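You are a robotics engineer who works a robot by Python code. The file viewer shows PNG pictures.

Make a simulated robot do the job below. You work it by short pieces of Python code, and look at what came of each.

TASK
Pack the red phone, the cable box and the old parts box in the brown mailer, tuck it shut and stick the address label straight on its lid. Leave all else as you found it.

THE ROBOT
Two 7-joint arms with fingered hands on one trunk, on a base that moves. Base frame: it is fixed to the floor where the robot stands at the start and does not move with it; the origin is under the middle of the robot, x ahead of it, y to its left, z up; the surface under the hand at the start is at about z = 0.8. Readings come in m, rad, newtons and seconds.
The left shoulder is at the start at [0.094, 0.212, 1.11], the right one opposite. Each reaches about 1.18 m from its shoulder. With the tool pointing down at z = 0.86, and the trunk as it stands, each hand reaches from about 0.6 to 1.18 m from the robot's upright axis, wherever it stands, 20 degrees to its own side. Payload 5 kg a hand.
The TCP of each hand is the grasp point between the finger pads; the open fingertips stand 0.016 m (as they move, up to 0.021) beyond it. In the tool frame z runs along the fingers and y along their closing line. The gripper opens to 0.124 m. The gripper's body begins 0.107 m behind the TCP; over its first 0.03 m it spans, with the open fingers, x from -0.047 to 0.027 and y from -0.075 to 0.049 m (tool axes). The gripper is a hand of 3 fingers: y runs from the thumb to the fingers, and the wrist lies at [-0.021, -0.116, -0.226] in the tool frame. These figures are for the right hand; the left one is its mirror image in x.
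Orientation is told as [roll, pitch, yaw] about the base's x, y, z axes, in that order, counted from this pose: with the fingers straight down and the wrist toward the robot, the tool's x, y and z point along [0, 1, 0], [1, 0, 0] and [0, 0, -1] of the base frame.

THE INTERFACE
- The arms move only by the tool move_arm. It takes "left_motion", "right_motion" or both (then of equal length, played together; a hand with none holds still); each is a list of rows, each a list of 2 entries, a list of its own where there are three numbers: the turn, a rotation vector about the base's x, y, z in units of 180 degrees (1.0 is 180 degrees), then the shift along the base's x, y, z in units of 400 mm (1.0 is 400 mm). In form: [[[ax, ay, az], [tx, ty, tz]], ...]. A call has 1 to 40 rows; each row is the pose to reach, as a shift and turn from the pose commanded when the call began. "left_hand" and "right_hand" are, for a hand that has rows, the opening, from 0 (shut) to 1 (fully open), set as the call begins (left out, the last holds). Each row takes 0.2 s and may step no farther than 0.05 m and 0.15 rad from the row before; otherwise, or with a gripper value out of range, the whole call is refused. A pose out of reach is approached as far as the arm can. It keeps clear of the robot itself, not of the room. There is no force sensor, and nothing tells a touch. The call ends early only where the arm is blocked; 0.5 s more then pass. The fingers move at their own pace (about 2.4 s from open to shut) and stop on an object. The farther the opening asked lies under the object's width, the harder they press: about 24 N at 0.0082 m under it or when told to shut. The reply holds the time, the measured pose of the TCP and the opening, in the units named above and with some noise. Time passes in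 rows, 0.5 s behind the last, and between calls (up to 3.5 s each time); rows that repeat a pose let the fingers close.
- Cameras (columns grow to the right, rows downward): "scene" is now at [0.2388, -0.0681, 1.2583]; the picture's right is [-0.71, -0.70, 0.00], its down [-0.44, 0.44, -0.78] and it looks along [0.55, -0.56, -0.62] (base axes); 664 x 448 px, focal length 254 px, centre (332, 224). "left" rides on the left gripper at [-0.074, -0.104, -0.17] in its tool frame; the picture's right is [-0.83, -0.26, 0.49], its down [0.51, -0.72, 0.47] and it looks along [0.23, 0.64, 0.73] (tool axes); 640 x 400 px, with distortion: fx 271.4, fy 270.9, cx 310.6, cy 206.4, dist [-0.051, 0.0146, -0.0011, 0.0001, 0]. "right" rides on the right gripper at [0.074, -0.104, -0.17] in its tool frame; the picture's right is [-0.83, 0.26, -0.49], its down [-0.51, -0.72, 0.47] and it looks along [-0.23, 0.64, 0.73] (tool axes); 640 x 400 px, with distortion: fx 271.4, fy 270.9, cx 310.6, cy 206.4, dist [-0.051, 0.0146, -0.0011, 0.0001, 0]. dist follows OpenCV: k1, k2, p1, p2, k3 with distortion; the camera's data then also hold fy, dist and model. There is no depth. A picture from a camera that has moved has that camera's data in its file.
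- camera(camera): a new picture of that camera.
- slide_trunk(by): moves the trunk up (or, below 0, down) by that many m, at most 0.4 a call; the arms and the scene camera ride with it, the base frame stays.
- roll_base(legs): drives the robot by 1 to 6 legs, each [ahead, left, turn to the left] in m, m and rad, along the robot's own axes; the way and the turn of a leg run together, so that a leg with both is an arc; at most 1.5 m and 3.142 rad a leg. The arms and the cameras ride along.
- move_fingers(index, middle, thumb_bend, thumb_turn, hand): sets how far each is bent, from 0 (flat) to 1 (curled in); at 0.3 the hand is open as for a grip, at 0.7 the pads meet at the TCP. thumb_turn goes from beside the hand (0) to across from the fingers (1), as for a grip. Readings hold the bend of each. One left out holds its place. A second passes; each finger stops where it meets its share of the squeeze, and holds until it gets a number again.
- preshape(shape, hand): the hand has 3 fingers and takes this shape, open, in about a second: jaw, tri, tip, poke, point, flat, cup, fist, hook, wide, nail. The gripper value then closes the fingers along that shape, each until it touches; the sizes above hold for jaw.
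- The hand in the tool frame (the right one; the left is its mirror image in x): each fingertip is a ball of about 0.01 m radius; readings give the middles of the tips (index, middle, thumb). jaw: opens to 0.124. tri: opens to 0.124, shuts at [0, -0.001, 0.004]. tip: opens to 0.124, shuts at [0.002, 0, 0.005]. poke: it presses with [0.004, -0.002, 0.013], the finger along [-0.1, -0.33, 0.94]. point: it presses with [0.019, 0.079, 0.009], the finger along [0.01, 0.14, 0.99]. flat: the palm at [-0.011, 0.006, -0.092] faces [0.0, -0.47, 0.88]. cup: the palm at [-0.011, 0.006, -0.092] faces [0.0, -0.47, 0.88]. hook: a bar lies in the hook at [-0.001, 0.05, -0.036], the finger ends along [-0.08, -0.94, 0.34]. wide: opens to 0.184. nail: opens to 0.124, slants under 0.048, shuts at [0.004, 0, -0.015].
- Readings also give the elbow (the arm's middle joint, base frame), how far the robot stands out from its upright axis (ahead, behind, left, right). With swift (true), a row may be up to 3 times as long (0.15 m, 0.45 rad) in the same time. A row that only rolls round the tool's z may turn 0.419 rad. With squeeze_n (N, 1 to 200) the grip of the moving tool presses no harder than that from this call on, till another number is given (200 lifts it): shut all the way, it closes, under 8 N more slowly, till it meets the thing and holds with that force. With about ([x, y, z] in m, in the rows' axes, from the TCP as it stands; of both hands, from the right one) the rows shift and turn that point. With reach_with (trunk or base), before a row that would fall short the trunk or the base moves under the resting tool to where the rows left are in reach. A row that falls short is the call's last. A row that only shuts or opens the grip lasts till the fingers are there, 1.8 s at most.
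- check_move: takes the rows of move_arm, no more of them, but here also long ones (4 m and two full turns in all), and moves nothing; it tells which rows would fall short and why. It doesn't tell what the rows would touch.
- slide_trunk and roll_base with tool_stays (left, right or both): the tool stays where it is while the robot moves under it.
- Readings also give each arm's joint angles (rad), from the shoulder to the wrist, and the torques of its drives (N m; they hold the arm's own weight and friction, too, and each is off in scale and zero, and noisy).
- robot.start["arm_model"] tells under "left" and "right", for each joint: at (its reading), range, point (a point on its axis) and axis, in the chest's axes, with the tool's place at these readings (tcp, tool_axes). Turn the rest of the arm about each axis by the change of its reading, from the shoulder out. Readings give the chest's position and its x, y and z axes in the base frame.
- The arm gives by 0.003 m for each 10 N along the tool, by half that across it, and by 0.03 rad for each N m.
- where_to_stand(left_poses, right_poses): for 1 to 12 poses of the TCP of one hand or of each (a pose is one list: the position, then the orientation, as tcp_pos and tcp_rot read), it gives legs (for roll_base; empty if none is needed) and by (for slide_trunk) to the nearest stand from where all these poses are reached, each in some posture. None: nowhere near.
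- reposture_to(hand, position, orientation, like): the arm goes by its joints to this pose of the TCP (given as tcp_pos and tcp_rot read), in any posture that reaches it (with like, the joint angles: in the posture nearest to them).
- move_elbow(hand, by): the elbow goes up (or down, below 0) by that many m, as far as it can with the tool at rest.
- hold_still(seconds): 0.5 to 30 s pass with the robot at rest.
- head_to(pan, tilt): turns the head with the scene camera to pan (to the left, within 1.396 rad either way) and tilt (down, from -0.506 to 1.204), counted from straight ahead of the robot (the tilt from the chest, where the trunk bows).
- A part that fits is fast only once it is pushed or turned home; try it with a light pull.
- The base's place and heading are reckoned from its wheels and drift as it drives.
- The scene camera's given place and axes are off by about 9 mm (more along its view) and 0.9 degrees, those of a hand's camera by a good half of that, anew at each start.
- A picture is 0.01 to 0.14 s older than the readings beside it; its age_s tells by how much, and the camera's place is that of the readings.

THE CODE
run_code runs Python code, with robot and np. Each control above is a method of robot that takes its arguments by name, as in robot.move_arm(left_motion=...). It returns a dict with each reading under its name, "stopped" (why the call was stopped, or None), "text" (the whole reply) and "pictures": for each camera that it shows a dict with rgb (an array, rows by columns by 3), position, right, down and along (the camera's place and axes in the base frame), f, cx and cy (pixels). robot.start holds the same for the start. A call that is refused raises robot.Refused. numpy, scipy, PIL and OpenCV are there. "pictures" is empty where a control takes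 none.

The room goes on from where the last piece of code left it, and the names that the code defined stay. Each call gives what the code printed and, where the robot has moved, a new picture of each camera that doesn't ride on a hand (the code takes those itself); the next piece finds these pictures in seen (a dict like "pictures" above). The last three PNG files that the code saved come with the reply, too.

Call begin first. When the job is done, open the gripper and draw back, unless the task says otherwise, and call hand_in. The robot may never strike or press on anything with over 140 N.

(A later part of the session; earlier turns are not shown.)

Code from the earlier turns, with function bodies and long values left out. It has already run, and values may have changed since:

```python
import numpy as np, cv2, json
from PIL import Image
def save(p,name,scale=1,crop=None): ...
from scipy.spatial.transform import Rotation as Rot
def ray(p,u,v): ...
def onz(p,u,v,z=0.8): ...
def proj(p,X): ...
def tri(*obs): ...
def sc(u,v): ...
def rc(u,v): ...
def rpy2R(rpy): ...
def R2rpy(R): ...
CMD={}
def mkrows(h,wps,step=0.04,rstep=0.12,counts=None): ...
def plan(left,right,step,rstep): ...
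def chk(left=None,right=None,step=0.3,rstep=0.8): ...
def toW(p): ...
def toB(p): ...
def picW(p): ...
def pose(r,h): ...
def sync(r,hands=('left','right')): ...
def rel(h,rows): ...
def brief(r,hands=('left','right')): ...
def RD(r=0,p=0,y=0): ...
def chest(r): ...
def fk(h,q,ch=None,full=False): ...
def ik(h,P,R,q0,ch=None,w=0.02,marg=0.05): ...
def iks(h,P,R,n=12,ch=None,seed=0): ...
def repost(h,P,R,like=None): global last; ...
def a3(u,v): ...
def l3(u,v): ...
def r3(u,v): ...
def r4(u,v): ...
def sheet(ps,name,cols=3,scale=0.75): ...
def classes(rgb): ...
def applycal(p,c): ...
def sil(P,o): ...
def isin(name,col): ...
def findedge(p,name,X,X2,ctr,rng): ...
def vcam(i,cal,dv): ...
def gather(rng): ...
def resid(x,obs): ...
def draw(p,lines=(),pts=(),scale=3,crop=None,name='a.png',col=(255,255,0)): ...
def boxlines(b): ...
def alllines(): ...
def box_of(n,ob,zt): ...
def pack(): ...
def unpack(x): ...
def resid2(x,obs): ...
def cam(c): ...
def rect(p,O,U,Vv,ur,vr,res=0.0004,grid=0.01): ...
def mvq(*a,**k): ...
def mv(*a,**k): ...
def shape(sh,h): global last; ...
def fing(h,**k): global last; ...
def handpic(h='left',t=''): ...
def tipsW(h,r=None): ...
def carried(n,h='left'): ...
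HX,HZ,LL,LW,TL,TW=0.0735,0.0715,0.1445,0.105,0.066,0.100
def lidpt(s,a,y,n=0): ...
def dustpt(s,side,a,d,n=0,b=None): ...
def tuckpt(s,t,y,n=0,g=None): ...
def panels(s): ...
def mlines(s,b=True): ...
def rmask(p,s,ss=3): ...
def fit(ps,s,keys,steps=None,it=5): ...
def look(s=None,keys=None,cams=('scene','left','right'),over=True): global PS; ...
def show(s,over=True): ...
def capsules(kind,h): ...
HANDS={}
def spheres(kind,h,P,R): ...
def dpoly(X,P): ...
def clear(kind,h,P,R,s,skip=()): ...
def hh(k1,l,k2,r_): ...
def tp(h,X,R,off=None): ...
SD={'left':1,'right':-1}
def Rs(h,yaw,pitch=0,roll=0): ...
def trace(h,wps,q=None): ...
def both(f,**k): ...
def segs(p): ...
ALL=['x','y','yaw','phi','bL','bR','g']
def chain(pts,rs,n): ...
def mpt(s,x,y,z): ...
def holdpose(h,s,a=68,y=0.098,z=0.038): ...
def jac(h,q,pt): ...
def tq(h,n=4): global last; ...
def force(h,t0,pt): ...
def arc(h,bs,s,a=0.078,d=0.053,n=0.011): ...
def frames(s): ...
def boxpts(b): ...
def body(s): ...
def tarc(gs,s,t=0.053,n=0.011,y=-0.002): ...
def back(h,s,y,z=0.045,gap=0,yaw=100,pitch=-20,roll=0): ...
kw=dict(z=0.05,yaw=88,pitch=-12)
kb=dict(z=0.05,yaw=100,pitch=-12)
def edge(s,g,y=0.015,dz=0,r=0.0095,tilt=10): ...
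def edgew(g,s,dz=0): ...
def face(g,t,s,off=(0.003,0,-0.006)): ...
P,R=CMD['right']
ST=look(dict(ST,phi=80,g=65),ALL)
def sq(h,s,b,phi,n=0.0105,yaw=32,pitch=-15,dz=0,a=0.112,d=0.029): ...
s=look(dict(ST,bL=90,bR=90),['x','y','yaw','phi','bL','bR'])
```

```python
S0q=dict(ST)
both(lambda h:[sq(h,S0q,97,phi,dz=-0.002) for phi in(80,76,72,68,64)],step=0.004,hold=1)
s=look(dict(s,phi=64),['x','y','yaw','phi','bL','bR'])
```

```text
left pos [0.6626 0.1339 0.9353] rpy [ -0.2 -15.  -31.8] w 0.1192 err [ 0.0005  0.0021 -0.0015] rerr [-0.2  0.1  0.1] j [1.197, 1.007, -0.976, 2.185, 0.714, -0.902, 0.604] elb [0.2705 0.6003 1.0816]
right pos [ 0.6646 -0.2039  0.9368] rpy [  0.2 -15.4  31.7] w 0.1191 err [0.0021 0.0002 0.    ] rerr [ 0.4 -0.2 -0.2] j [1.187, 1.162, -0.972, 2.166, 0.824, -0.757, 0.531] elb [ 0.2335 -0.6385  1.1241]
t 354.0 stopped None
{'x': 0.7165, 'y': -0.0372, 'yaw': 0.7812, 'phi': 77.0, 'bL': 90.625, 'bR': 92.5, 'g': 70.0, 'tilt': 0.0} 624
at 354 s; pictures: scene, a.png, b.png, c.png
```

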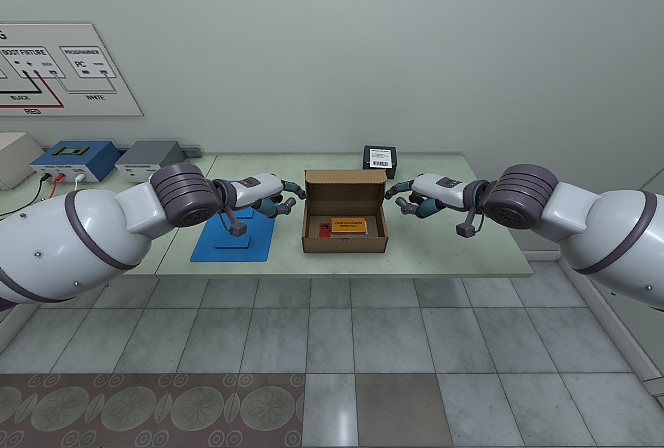

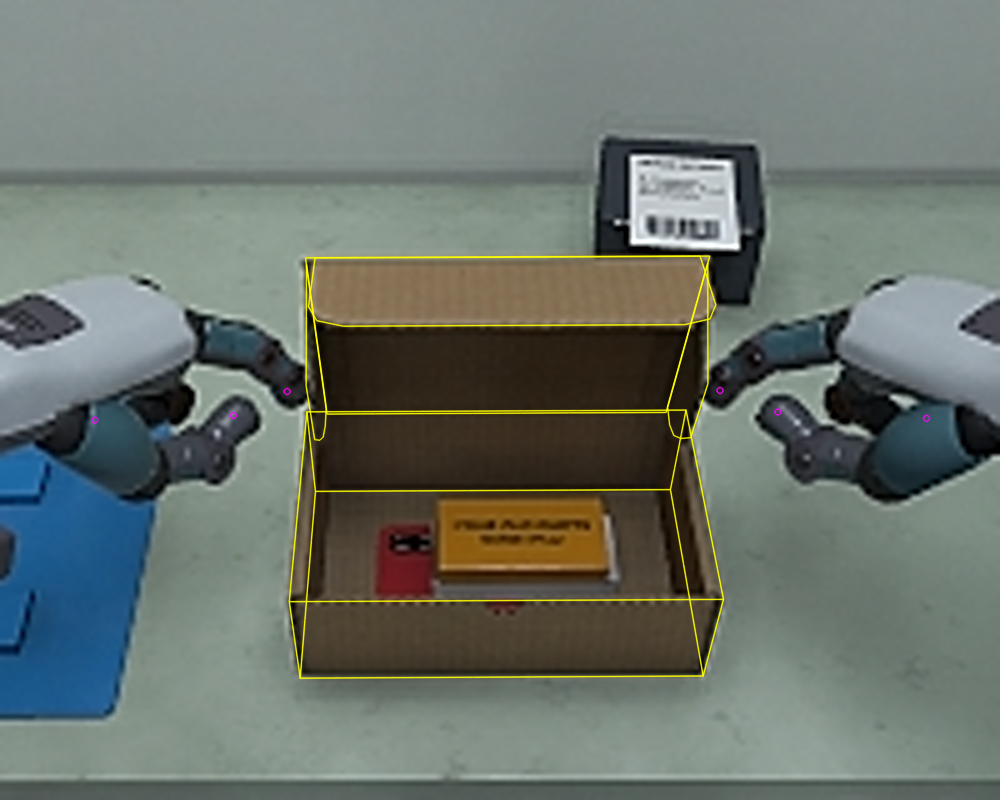

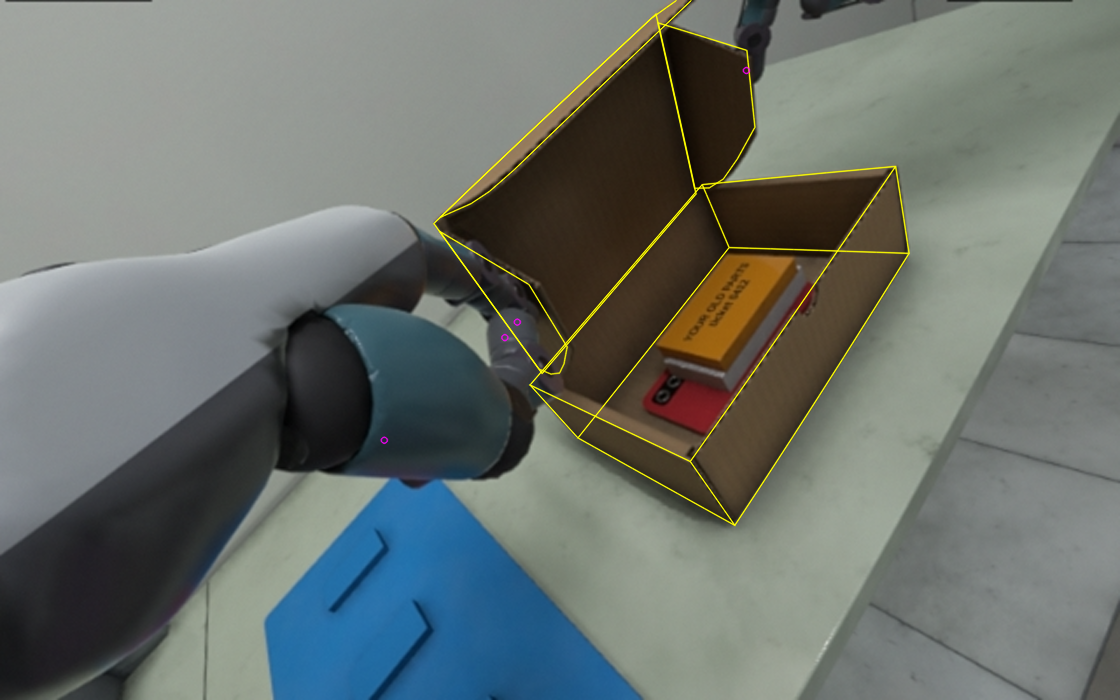

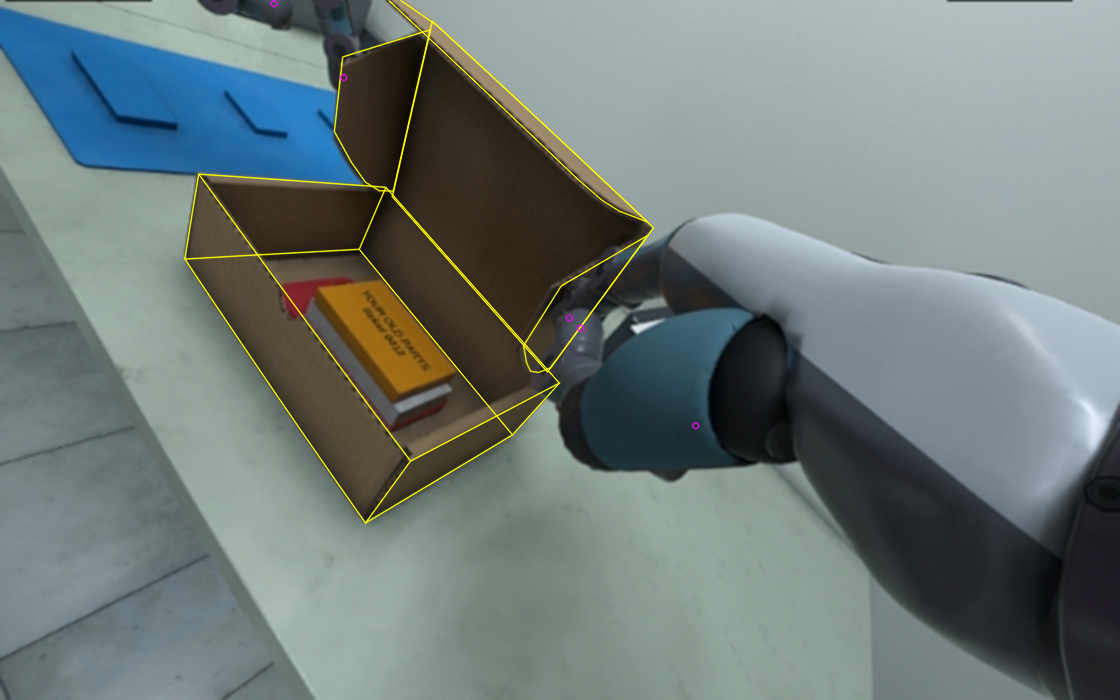

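```python
both(lambda h:[sq(h,S0q,97,68),sq(h,S0q,90,72,n=0.012),sq(h,S0q,70,76,n=0.016),sq(h,S0q,60,78,n=0.03),sq(h,S0q,60,78,n=0.055)],step=0.004,quiet=True)
both(lambda h:[tp(h,mpt(ST,0.03,SD[h]*0.215,0.18),Rs(h,88,-20))],hold=1,quiet=True)
fing('left',middle=0.05); fing('right',middle=0.05)
robot.hold_still(seconds=1.5); last=robot.hold_still(seconds=0.5); print(last['left_fingertips'],last['right_fingertips'])
ST=look(dict(s,phi=81,bL=63,bR=66),ALL)
```

```text
[0.28, 0.93, 0.99, 0.86] [[-0.0183, 0.0779, -0.0001], [0.014, -0.0075, -0.0561], [-0.0225, 0.0371, -0.0336]] None
[0.29, 0.84, 1.0, 0.87] [[0.0193, 0.0765, 0.0], [-0.0135, -0.0011, -0.0379], [0.0231, 0.0383, -0.0332]] None
[[-0.0183, 0.0779, -0.0001], [0.014, 0.0233, -0.0156], [-0.0225, 0.0371, -0.0336]] [[0.0193, 0.0765, 0.0], [-0.0156, 0.0675, -0.0061], [0.0232, 0.039, -0.0336]]
{'x': 0.7192, 'y': -0.037, 'yaw': 0.4062, 'phi': 85.0, 'bL': 71.75, 'bR': 72.25, 'g': 68.125, 'tilt': 0.0} 231
at 366 s; pictures: scene, a.png, b.png, c.png
```

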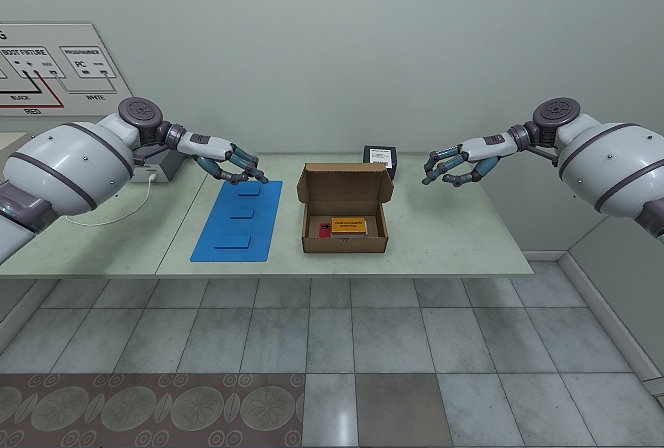

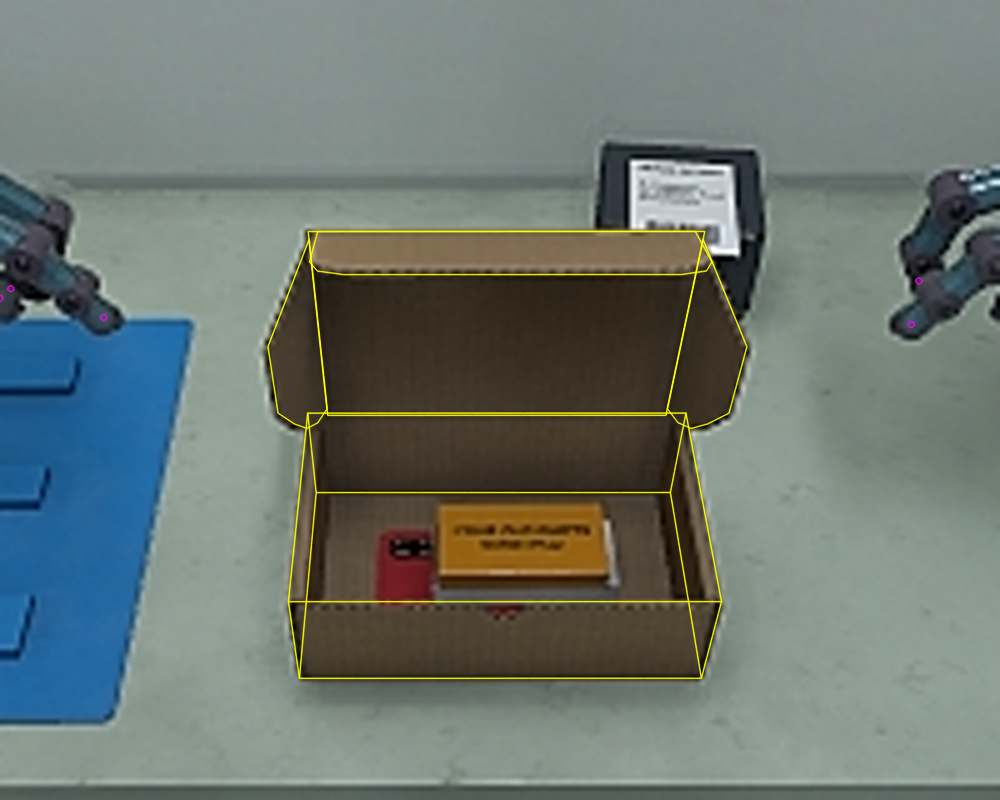

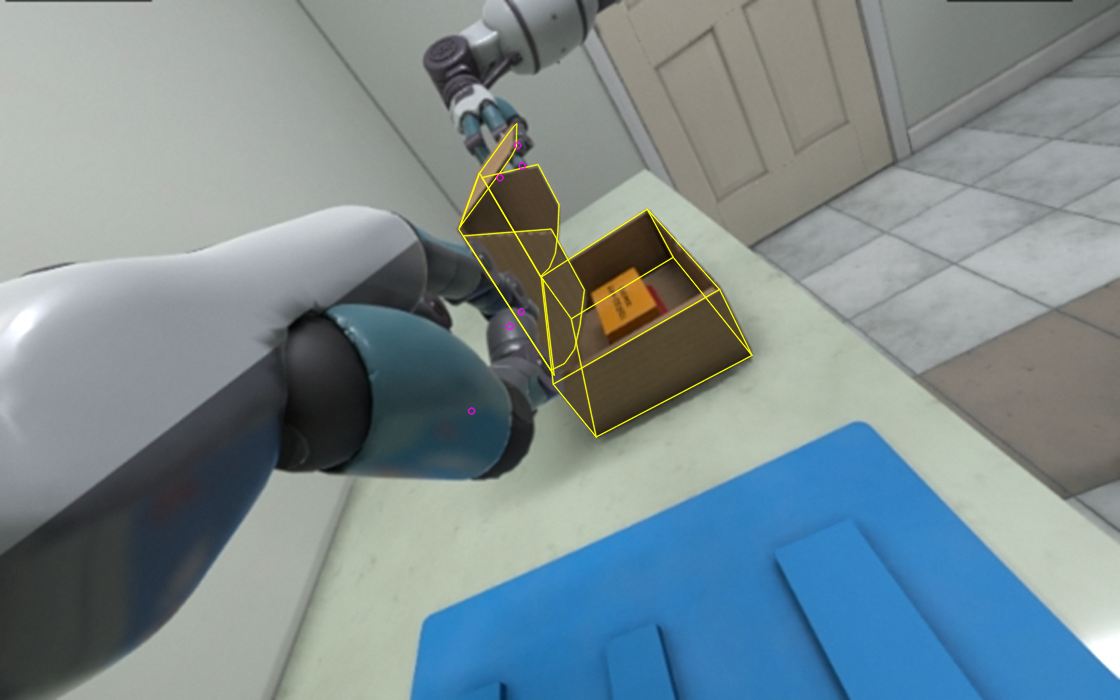

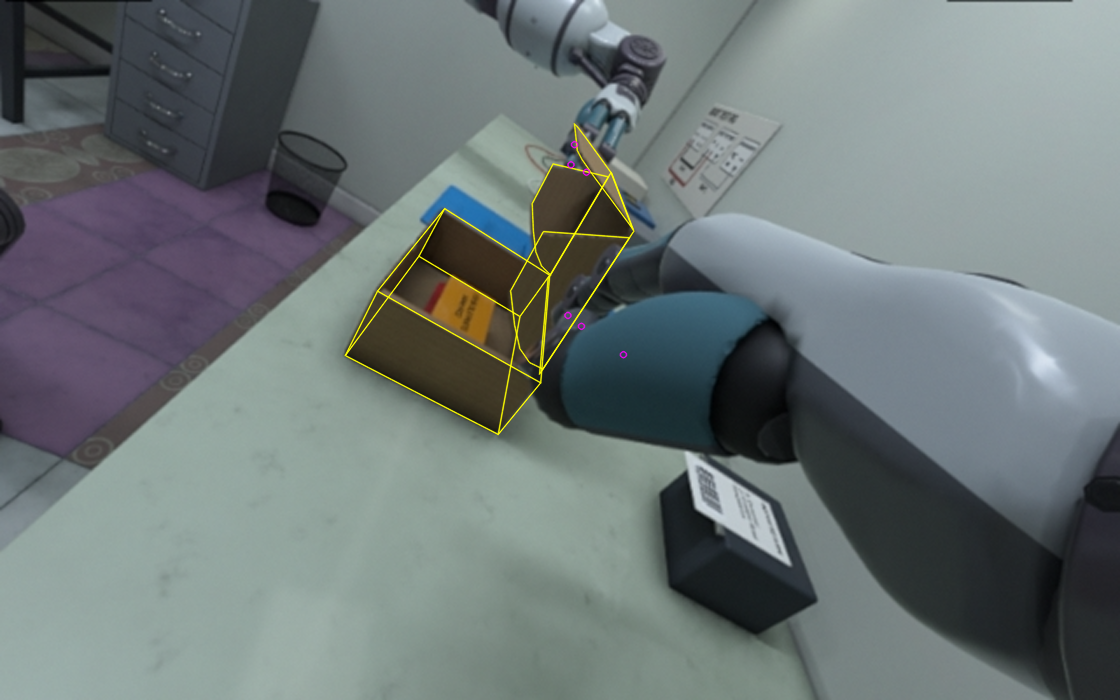

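```python
for i in range(3):
    last=robot.hold_still(seconds=2); print(last['left_bend'],last['left_fingertips'],'\n',last['right_bend'],last['right_fingertips'])
```

```text
[0.28, 0.4, 1.0, 0.61] [[-0.0183, 0.0779, -0.0001], [0.0146, 0.06, -0.0058], [-0.0225, 0.0371, -0.0336]] 
 [0.29, 0.15, 1.0, 0.62] [[0.0193, 0.0765, 0.0], [-0.0147, 0.105, -0.0082], [0.0232, 0.039, -0.0336]]
[0.28, 0.24, 1.0, 0.61] [[-0.0183, 0.0779, -0.0001], [0.0146, 0.0863, -0.0057], [-0.0225, 0.0371, -0.0336]] 
 [0.29, 0.05, 1.0, 0.62] [[0.0193, 0.0765, 0.0], [-0.0153, 0.1216, -0.0164], [0.0236, 0.037, -0.0333]]
[0.28, 0.19, 1.0, 0.61] [[-0.0183, 0.0779, -0.0001], [0.015, 0.0969, -0.0053], [-0.0225, 0.0371, -0.0336]] 
 [0.29, 0.05, 1.0, 0.61] [[0.0193, 0.0765, 0.0], [-0.0153, 0.1216, -0.0164], [0.0236, 0.037, -0.0333]]
at 372 s; pictures: scene
```

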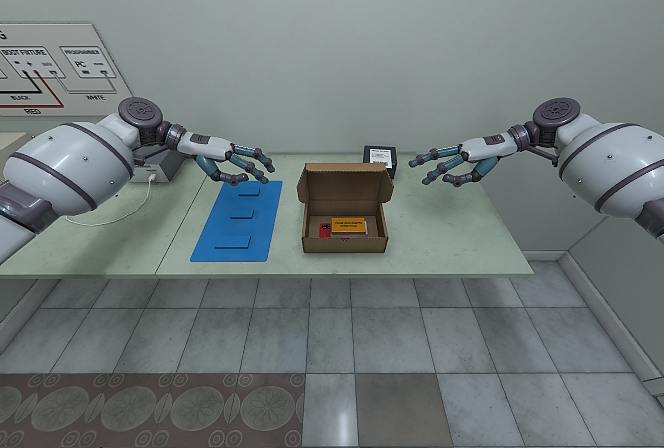

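```python
for i in range(2):
    last=robot.hold_still(seconds=3); print(last['left_bend'],last['left_fingertips'])
HANDS['fork']=chain([(0.019,0.038,-0.092),(0.019,0.065,-0.042),(0.019,0.075,-0.014),(0.019,0.078,0)],[0.012,0.0105,0.0095],'idx')+chain([(-0.013,0.04,-0.095),(-0.014,0.088,-0.052),(-0.015,0.11,-0.028),(-0.015,0.121,-0.015)],[0.012,0.0105,0.0095],'mid')+chain([(0.005,-0.037,-0.118),(0.015,-0.015,-0.055),(0.024,0.012,-0.03),(0.024,0.040,-0.033)],[0.019,0.013,0.011],'th')
def fork(h,s,phi,sm,b=94,n=0.0108,out=0,yaw=90,pitch=-20):
    R=Rot.from_euler('z',s['yaw'],degrees=True).as_matrix()@Rs(h,yaw,pitch); ft=np.array(FT[h]); t=dict(s,phi=phi)
    C,ex,ey,ez,H,es,en=frames(t); dv=R@(ft[0]-ft[1])
    d=-(n+dv@en); yi=SD[h]*(LW+0.0108+d*np.cos(np.radians(b))+out)
    M=lidpt(t,sm,yi-dv@ey,n)
    return (M-R@ft[1],R),(round(d,4),round(sm+dv@es,4),round(float((M-H)@ey),4))
FT={h:last[h+'_fingertips'] for h in('left','right')}
SM=lambda phi:np.interp(phi,[25,40,60,78,85],[0.095,0.105,0.118,0.131,0.134])
for phi in(85,70,55,40,25):
    w,info=fork('right',ST,phi,SM(phi)); s=dict(ST,phi=phi,bL=92,bR=92); wl,il=fork('left',ST,phi,SM(phi))
    print(phi,info,il,clear('fork','right',*w,s,('idx2','mid2')),hh('fork',wl,'fork',w))
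for h in FT: trace(h,[fork(h,ST,phi,SM(phi))[0] for phi in(85,55,25)])
```

```text
[0.28, 0.07, 1.0, 0.61] [[-0.0183, 0.0779, -0.0001], [0.0148, 0.12, -0.0134], [-0.0225, 0.0371, -0.0336]]
[0.28, 0.05, 1.0, 0.61] [[-0.0183, 0.0779, -0.0001], [0.0157, 0.1223, -0.0156], [-0.0225, 0.0371, -0.0336]]
85 (np.float64(0.0264), np.float64(0.1063), -0.0772) (np.float64(0.0257), np.float64(0.1073), 0.0776) {'lid': (-1, 'mid1'), 'R': (2, 'mid1'), 'T': (-1, 'mid1')} (137, 'mid2', 'mid2')
70 (np.float64(0.0323), np.float64(0.1081), -0.0768) (np.float64(0.0313), np.float64(0.1089), 0.0772) {'lid': (1, 'mid1'), 'R': (3, 'mid1'), 'T': (5, 'mid1')} (136, 'mid2', 'mid2')
55 (np.float64(0.0352), np.float64(0.1093), -0.0766) (np.float64(0.0341), np.float64(0.1099), 0.077) {'lid': (3, 'mid1'), 'R': (3, 'idx1'), 'T': (14, 'mid1')} (136, 'mid2', 'mid2')
40 (np.float64(0.0351), np.float64(0.1117), -0.0766) (np.float64(0.0338), np.float64(0.1119), 0.077) {'lid': (4, 'mid1'), 'R': (3, 'idx1'), 'T': (25, 'idx1')} (136, 'mid2', 'mid2')
25 (np.float64(0.0318), np.float64(0.1133), -0.0768) (np.float64(0.0305), np.float64(0.1132), 0.0772) {'lid': (5, 'mid1'), 'R': (3, 'idx1'), 'T': (25, 'idx1'), 'wR': (19, 'idx1')} (136, 'mid2', 'mid2')
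left [ 1.44  0.74 -0.96  1.37  2.03 -1.24 -1.2 ] marg 0.77 0.0 0.0
left [ 1.34  0.83 -0.96  1.54  2.03 -1.15 -1.18] marg 0.83 0.0 0.0
left [ 1.26  0.84 -0.97  1.57  2.02 -1.09 -1.23] marg 0.84 0.0 0.0
right [ 1.43  0.8  -0.93  1.31  2.09 -1.32 -1.29] marg 0.69 0.0 0.0
right [ 1.32  0.9  -0.92  1.48  2.1  -1.23 -1.29] marg 0.77 0.0 0.0
right [ 1.24  0.91 -0.93  1.51  2.09 -1.17 -1.34] marg 0.77 0.0 0.0
at 378 s; pictures: scene
```

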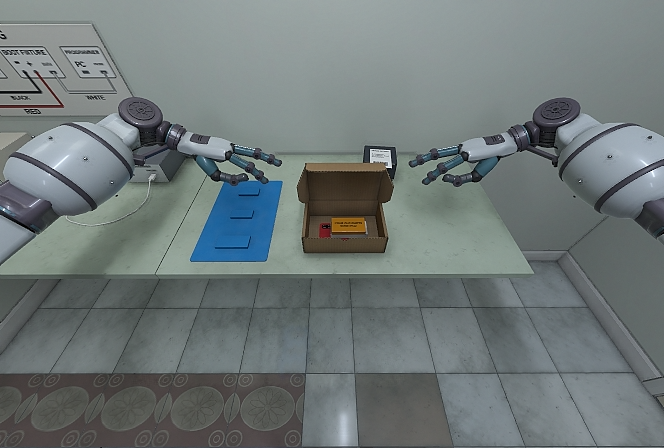

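```python
S1q=dict(ST)
both(lambda h:[fork(h,S1q,85,0.132,n=0.016,out=0.05)[0],fork(h,S1q,85,0.132,n=0.016,out=0.015)[0]],step=0.012,quiet=True)
both(lambda h:[fork(h,S1q,85,0.132,n=0.014,out=0.002)[0],fork(h,S1q,84,0.133,n=0.012)[0]]+[fork(h,S1q,phi,SM(phi))[0] for phi in(80,76,72,68,64)],step=0.003,hold=1)
s=look(dict(ST,phi=65,bL=91,bR=91),['x','y','yaw','phi','bL','bR','tilt'])
```

```text
left pos [0.7321 0.1506 0.9276] rpy [  0.  -20.1 -89.2] w 0.0366 err [-0.0004  0.0008 -0.0008] rerr [-0.1 -0.   0.4] j [1.363, 0.808, -0.949, 1.511, 2.021, -1.171, -1.164] elb [0.3594 0.5373 1.074 ]
right pos [ 0.7362 -0.2232  0.9281] rpy [  0.2 -20.2  90.1] w 0.0361 err [ 0.0007 -0.001   0.0002] rerr [ 0.2  0.2 -0.2] j [1.358, 0.88, -0.932, 1.445, 2.107, -1.248, -1.278] elb [ 0.3447 -0.5636  1.0859]
t 386.1 stopped None
{'x': 0.7105, 'y': -0.0377, 'yaw': 0.7812, 'phi': 69.0, 'bL': 92.875, 'bR': 93.5, 'g': 68.125, 'tilt': 0.0} 512
at 386 s; pictures: scene, a.png, b.png, c.png
```

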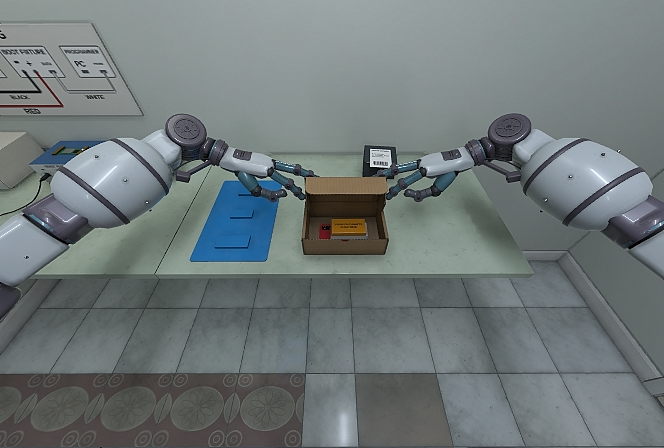

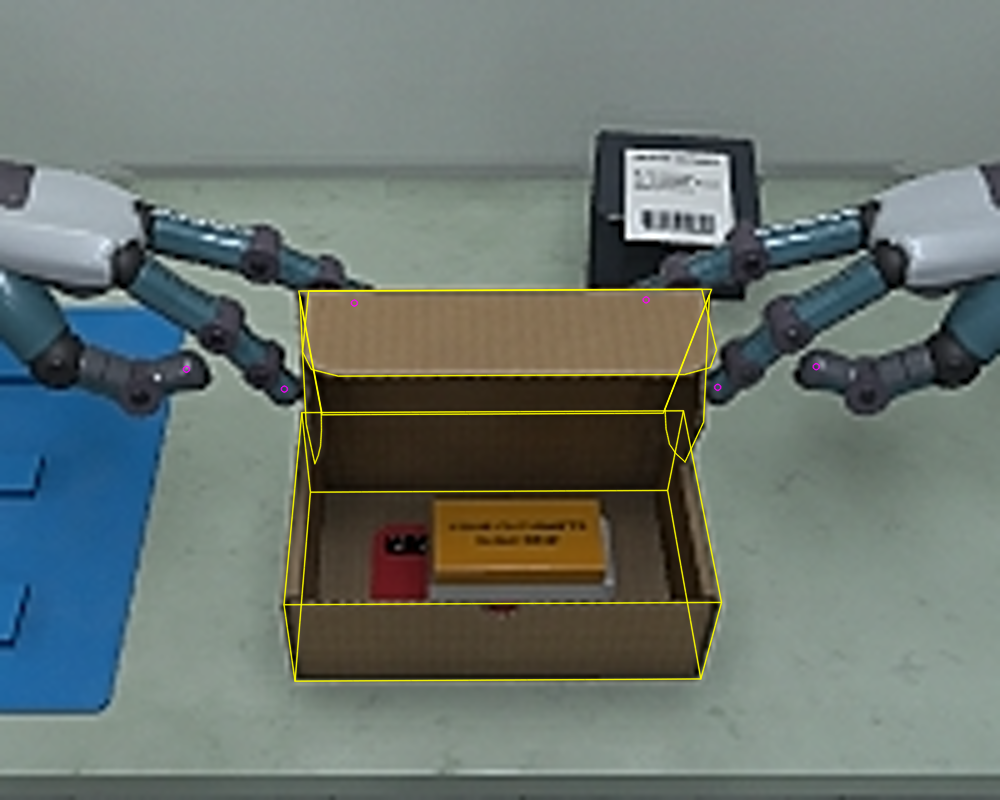

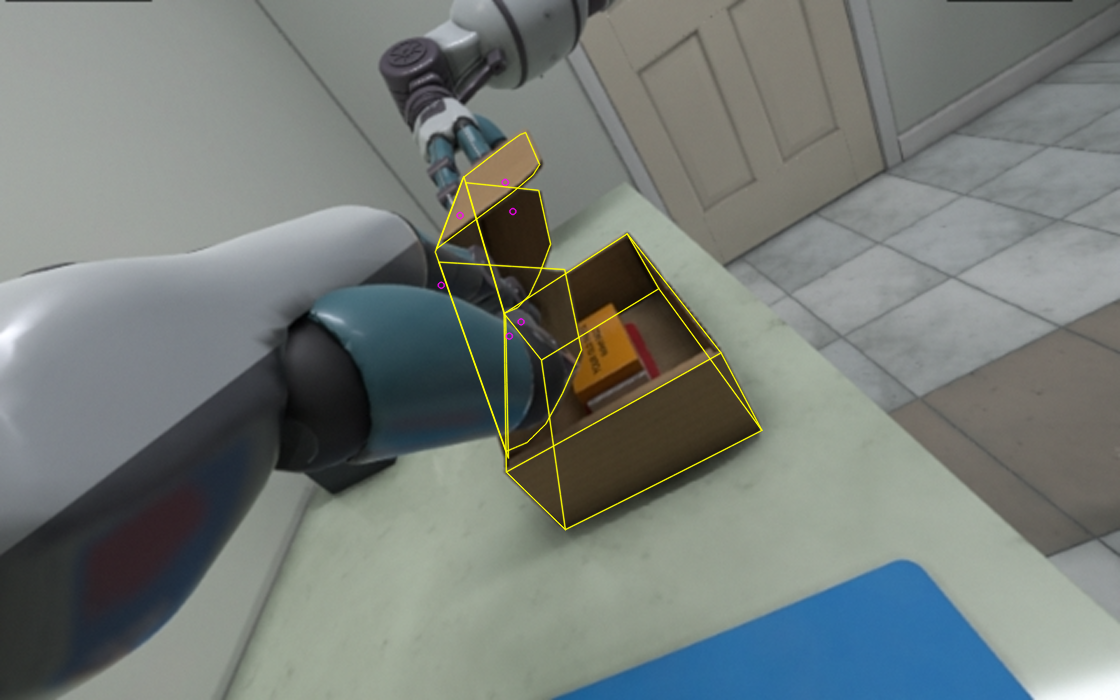

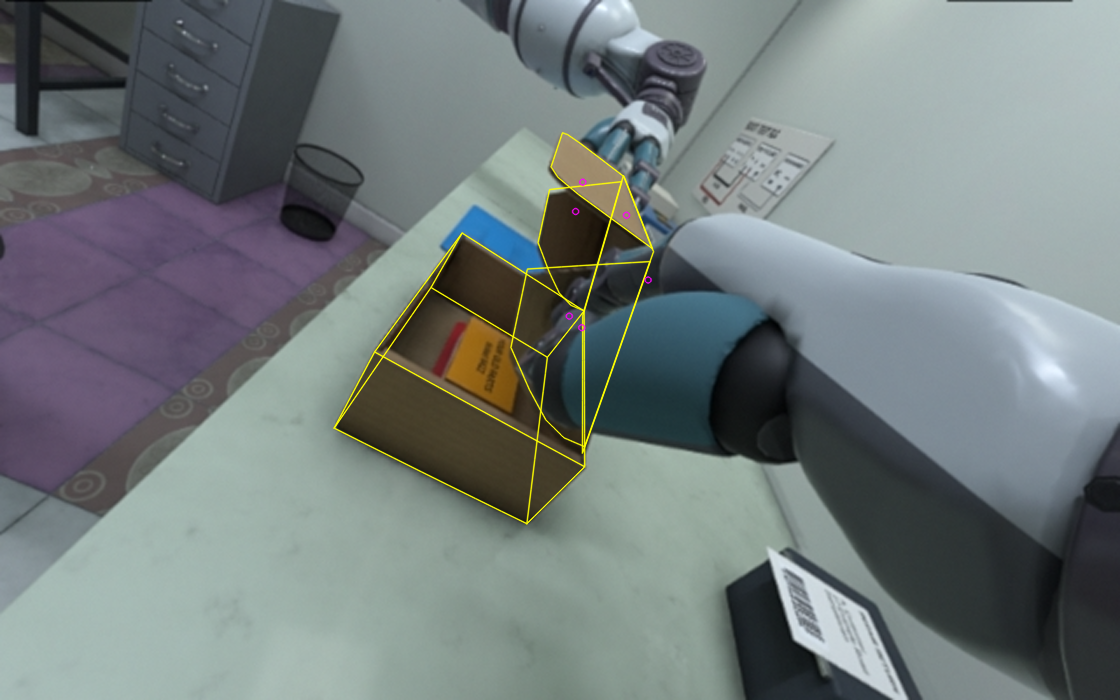

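```python
S1q.update(x=0.7105)
SM=lambda phi:np.interp(phi,[25,40,55,69],[0.088,0.097,0.108,0.120])
print([fork('left',S1q,phi,SM(phi))[1] for phi in (69,55,45)], fork('left',S1q,68,SM(68))[0][0],CMD['left'][0])
both(lambda h:[fork(h,S1q,phi,SM(phi))[0] for phi in(66,62,58,54,50,45)],step=0.003,hold=1)
s=look(dict(s,phi=47,x=0.707),['x','y','yaw','phi','tilt'])
```

```text
[(np.float64(0.0316), np.float64(0.1044), 0.0772), (np.float64(0.0341), np.float64(0.1031), 0.077), (np.float64(0.0343), np.float64(0.1037), 0.077)] [0.7324 0.15   0.9295] [0.7324 0.1498 0.9284]
left pos [0.7036 0.1499 0.8942] rpy [ -0.1 -20.2 -89. ] w 0.0365 err [0.0002 0.0004 0.0004] rerr [-0.2  0.1  0.5] j [1.292, 0.843, -0.956, 1.573, 2.018, -1.115, -1.189] elb [0.3328 0.5474 1.0614]
right pos [ 0.7071 -0.2219  0.8942] rpy [  0.3 -20.1  90.1] w 0.0361 err [0.0007 0.0003 0.0009] rerr [ 0.1  0.3 -0.2] j [1.278, 0.915, -0.923, 1.51, 2.098, -1.199, -1.3] elb [ 0.3208 -0.5741  1.0762]
t 390.4 stopped None
{'x': 0.704, 'y': -0.0367, 'yaw': 0.0312, 'phi': 49.0, 'bL': 92.875, 'bR': 93.5, 'g': 68.125, 'tilt': 0.0} 431
at 390 s; pictures: scene, a.png, b.png, c.png
```

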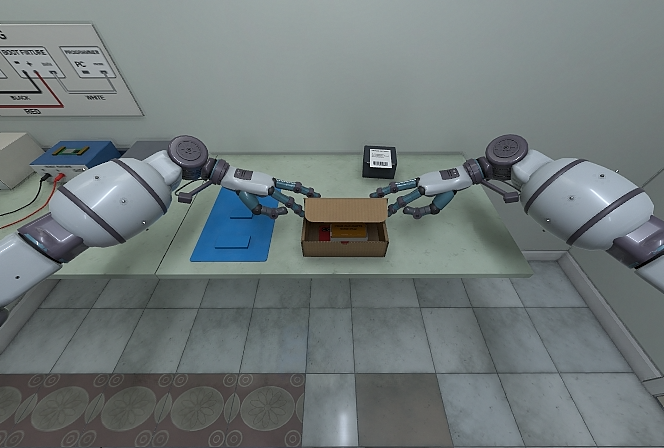

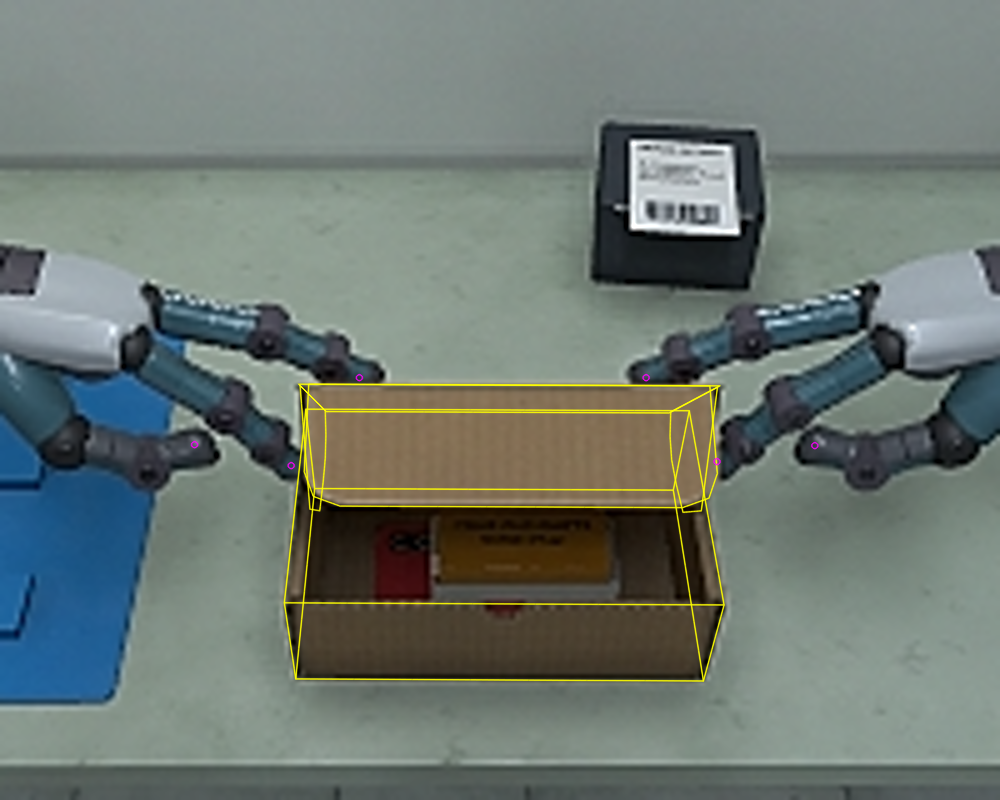

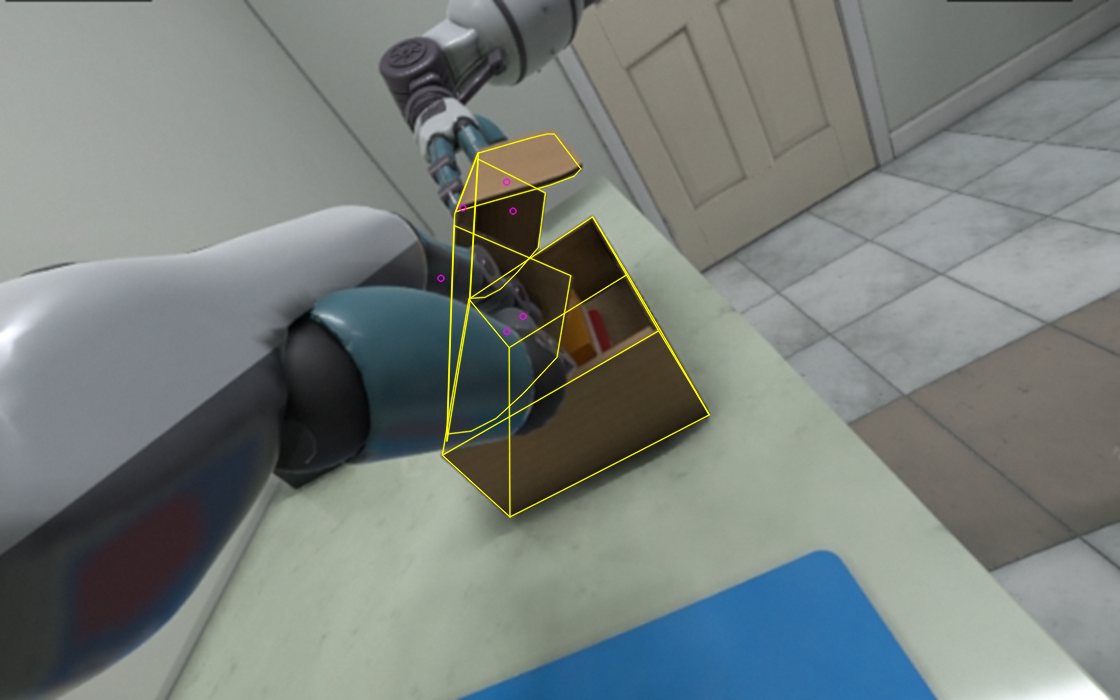

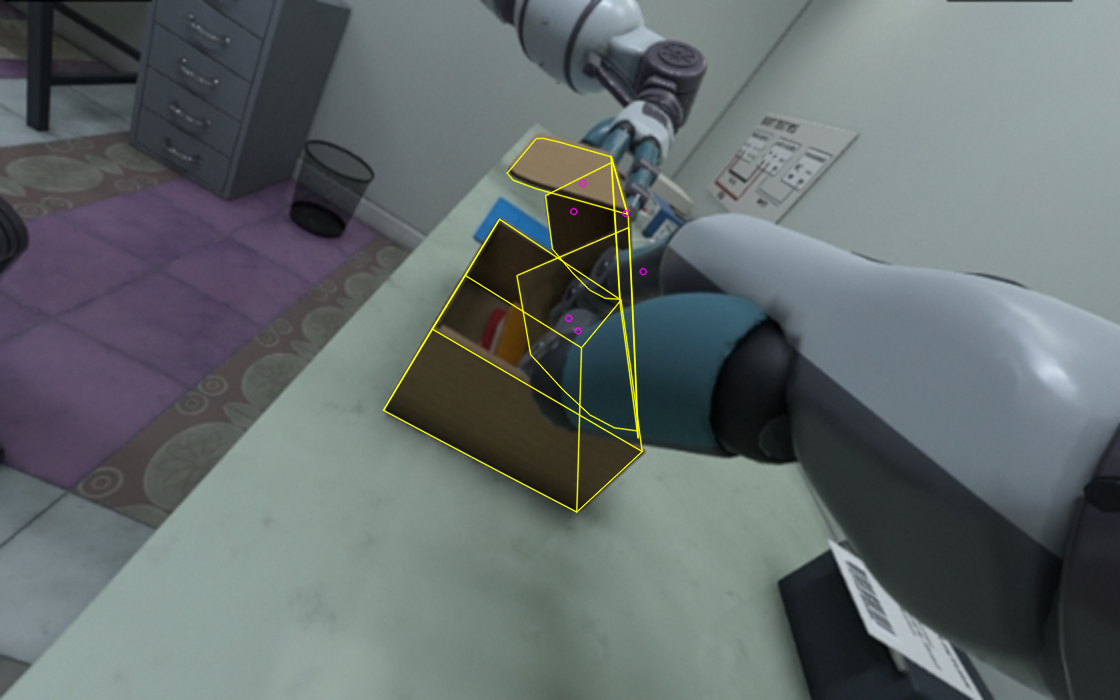

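```python
S1q.update(x=0.7045)
SM=lambda phi:np.interp(phi,[25,49],[0.092,0.100])
print(fork('left',S1q,48,SM(48))[0][0],CMD['left'][0],fork('left',S1q,25,SM(25))[1])
both(lambda h:[fork(h,S1q,phi,SM(phi),out=o)[0] for phi,o in((45,0),(41,0),(37,0.001),(33,0.003),(29,0.006),(25,0.008))],step=0.003,hold=1)
s=look(dict(s,phi=27,bL=89,bR=89),['x','y','yaw','phi','g'])
```

```text
[0.7023 0.1496 0.8963] [0.7034 0.1496 0.8938] (np.float64(0.0305), np.float64(0.1102), 0.0772)
left pos [0.6825 0.1578 0.865 ] rpy [  0.1 -20.3 -89.3] w 0.0373 err [0.0004 0.     0.0013] rerr [-0.3 -0.1  0.4] j [1.227, 0.871, -0.944, 1.602, 2.018, -1.086, -1.227] elb [0.311  0.5562 1.0518]
right pos [ 0.6859 -0.2317  0.8618] rpy [  0.2 -20.1  90.2] w 0.0368 err [ 0.0007 -0.0011 -0.0014] rerr [ 0.1  0.2 -0.1] j [1.22, 0.944, -0.929, 1.538, 2.107, -1.164, -1.346] elb [ 0.3003 -0.5853  1.0711]
t 394.5 stopped None
{'x': 0.6732, 'y': -0.0375, 'yaw': -2.4062, 'phi': 40.0, 'bL': 89.0, 'bR': 89.0, 'g': 66.875, 'tilt': 0.0} 327
at 395 s; pictures: scene, a.png, b.png, c.png
```

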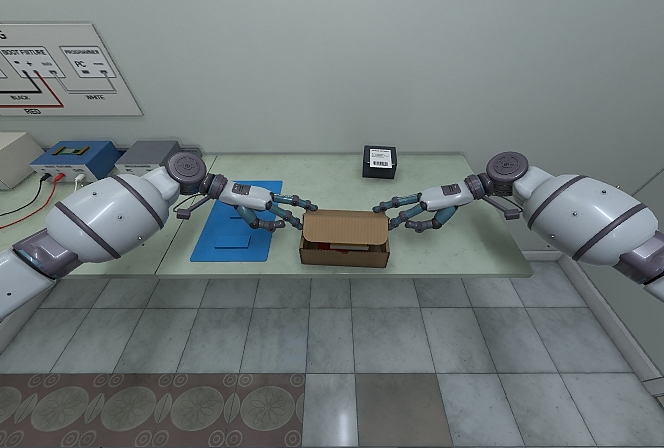

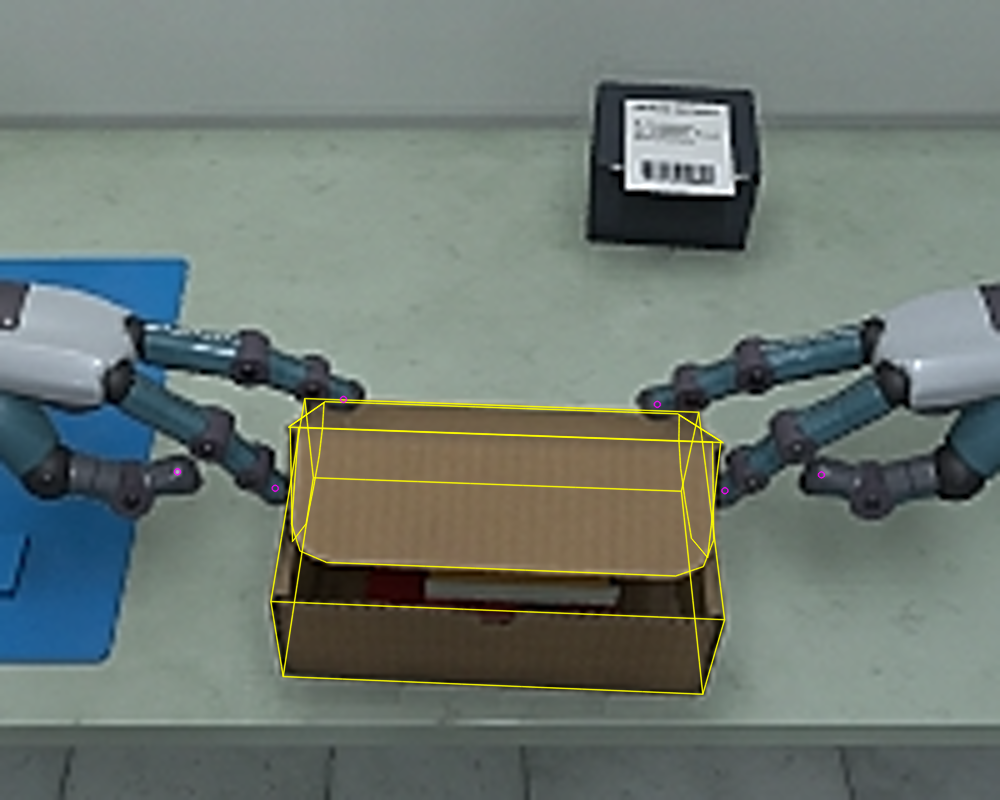

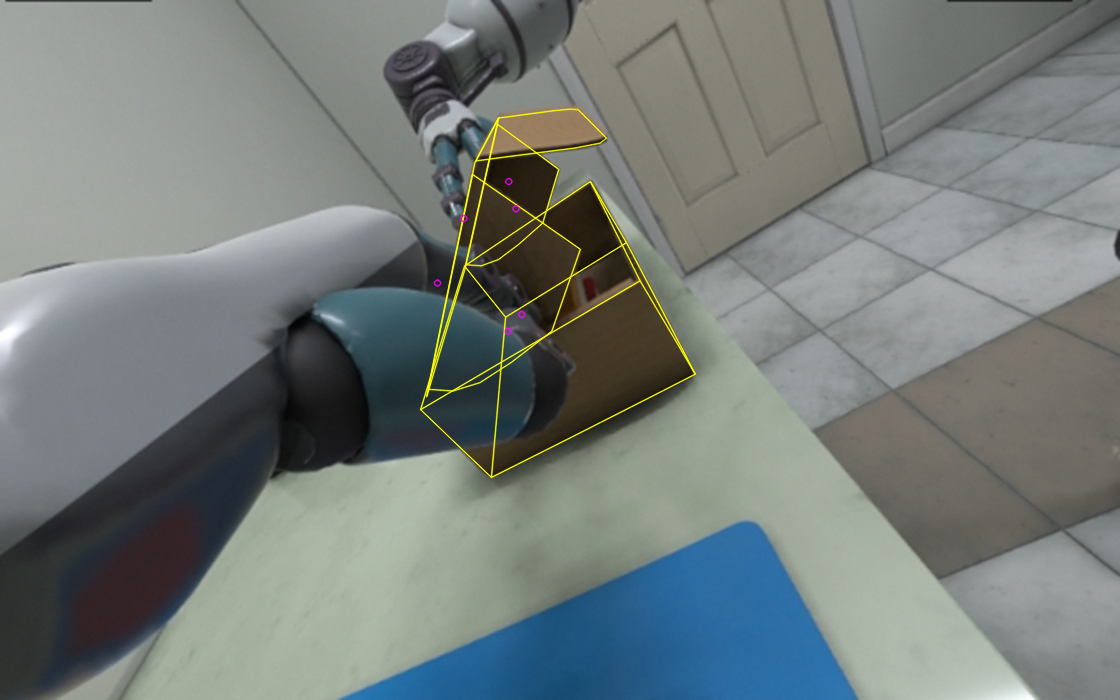

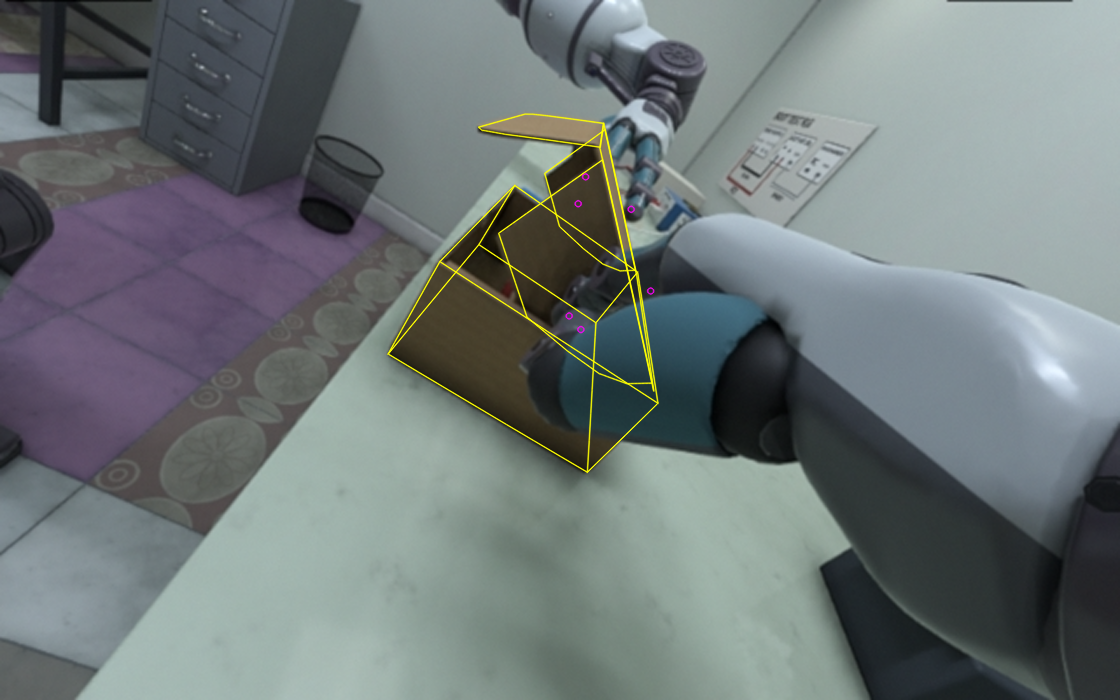

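```python
a=draw(PS['left'],[],[],scale=6,crop=(240,50,410,230),name=None); b=draw(PS['right'],[],[],scale=6,crop=(230,50,400,230),name=None)
g=lambda im:(255*(im/255.)**0.6).astype(np.uint8)
Image.fromarray(g(a)).save('a.png'); Image.fromarray(g(b)).save('b.png')
print(onz(PS['scene'],345,275,0.8))
```

```text
[ 0.5702 -0.0381  0.8   ]
at 395 s; pictures: a.png, b.png
```

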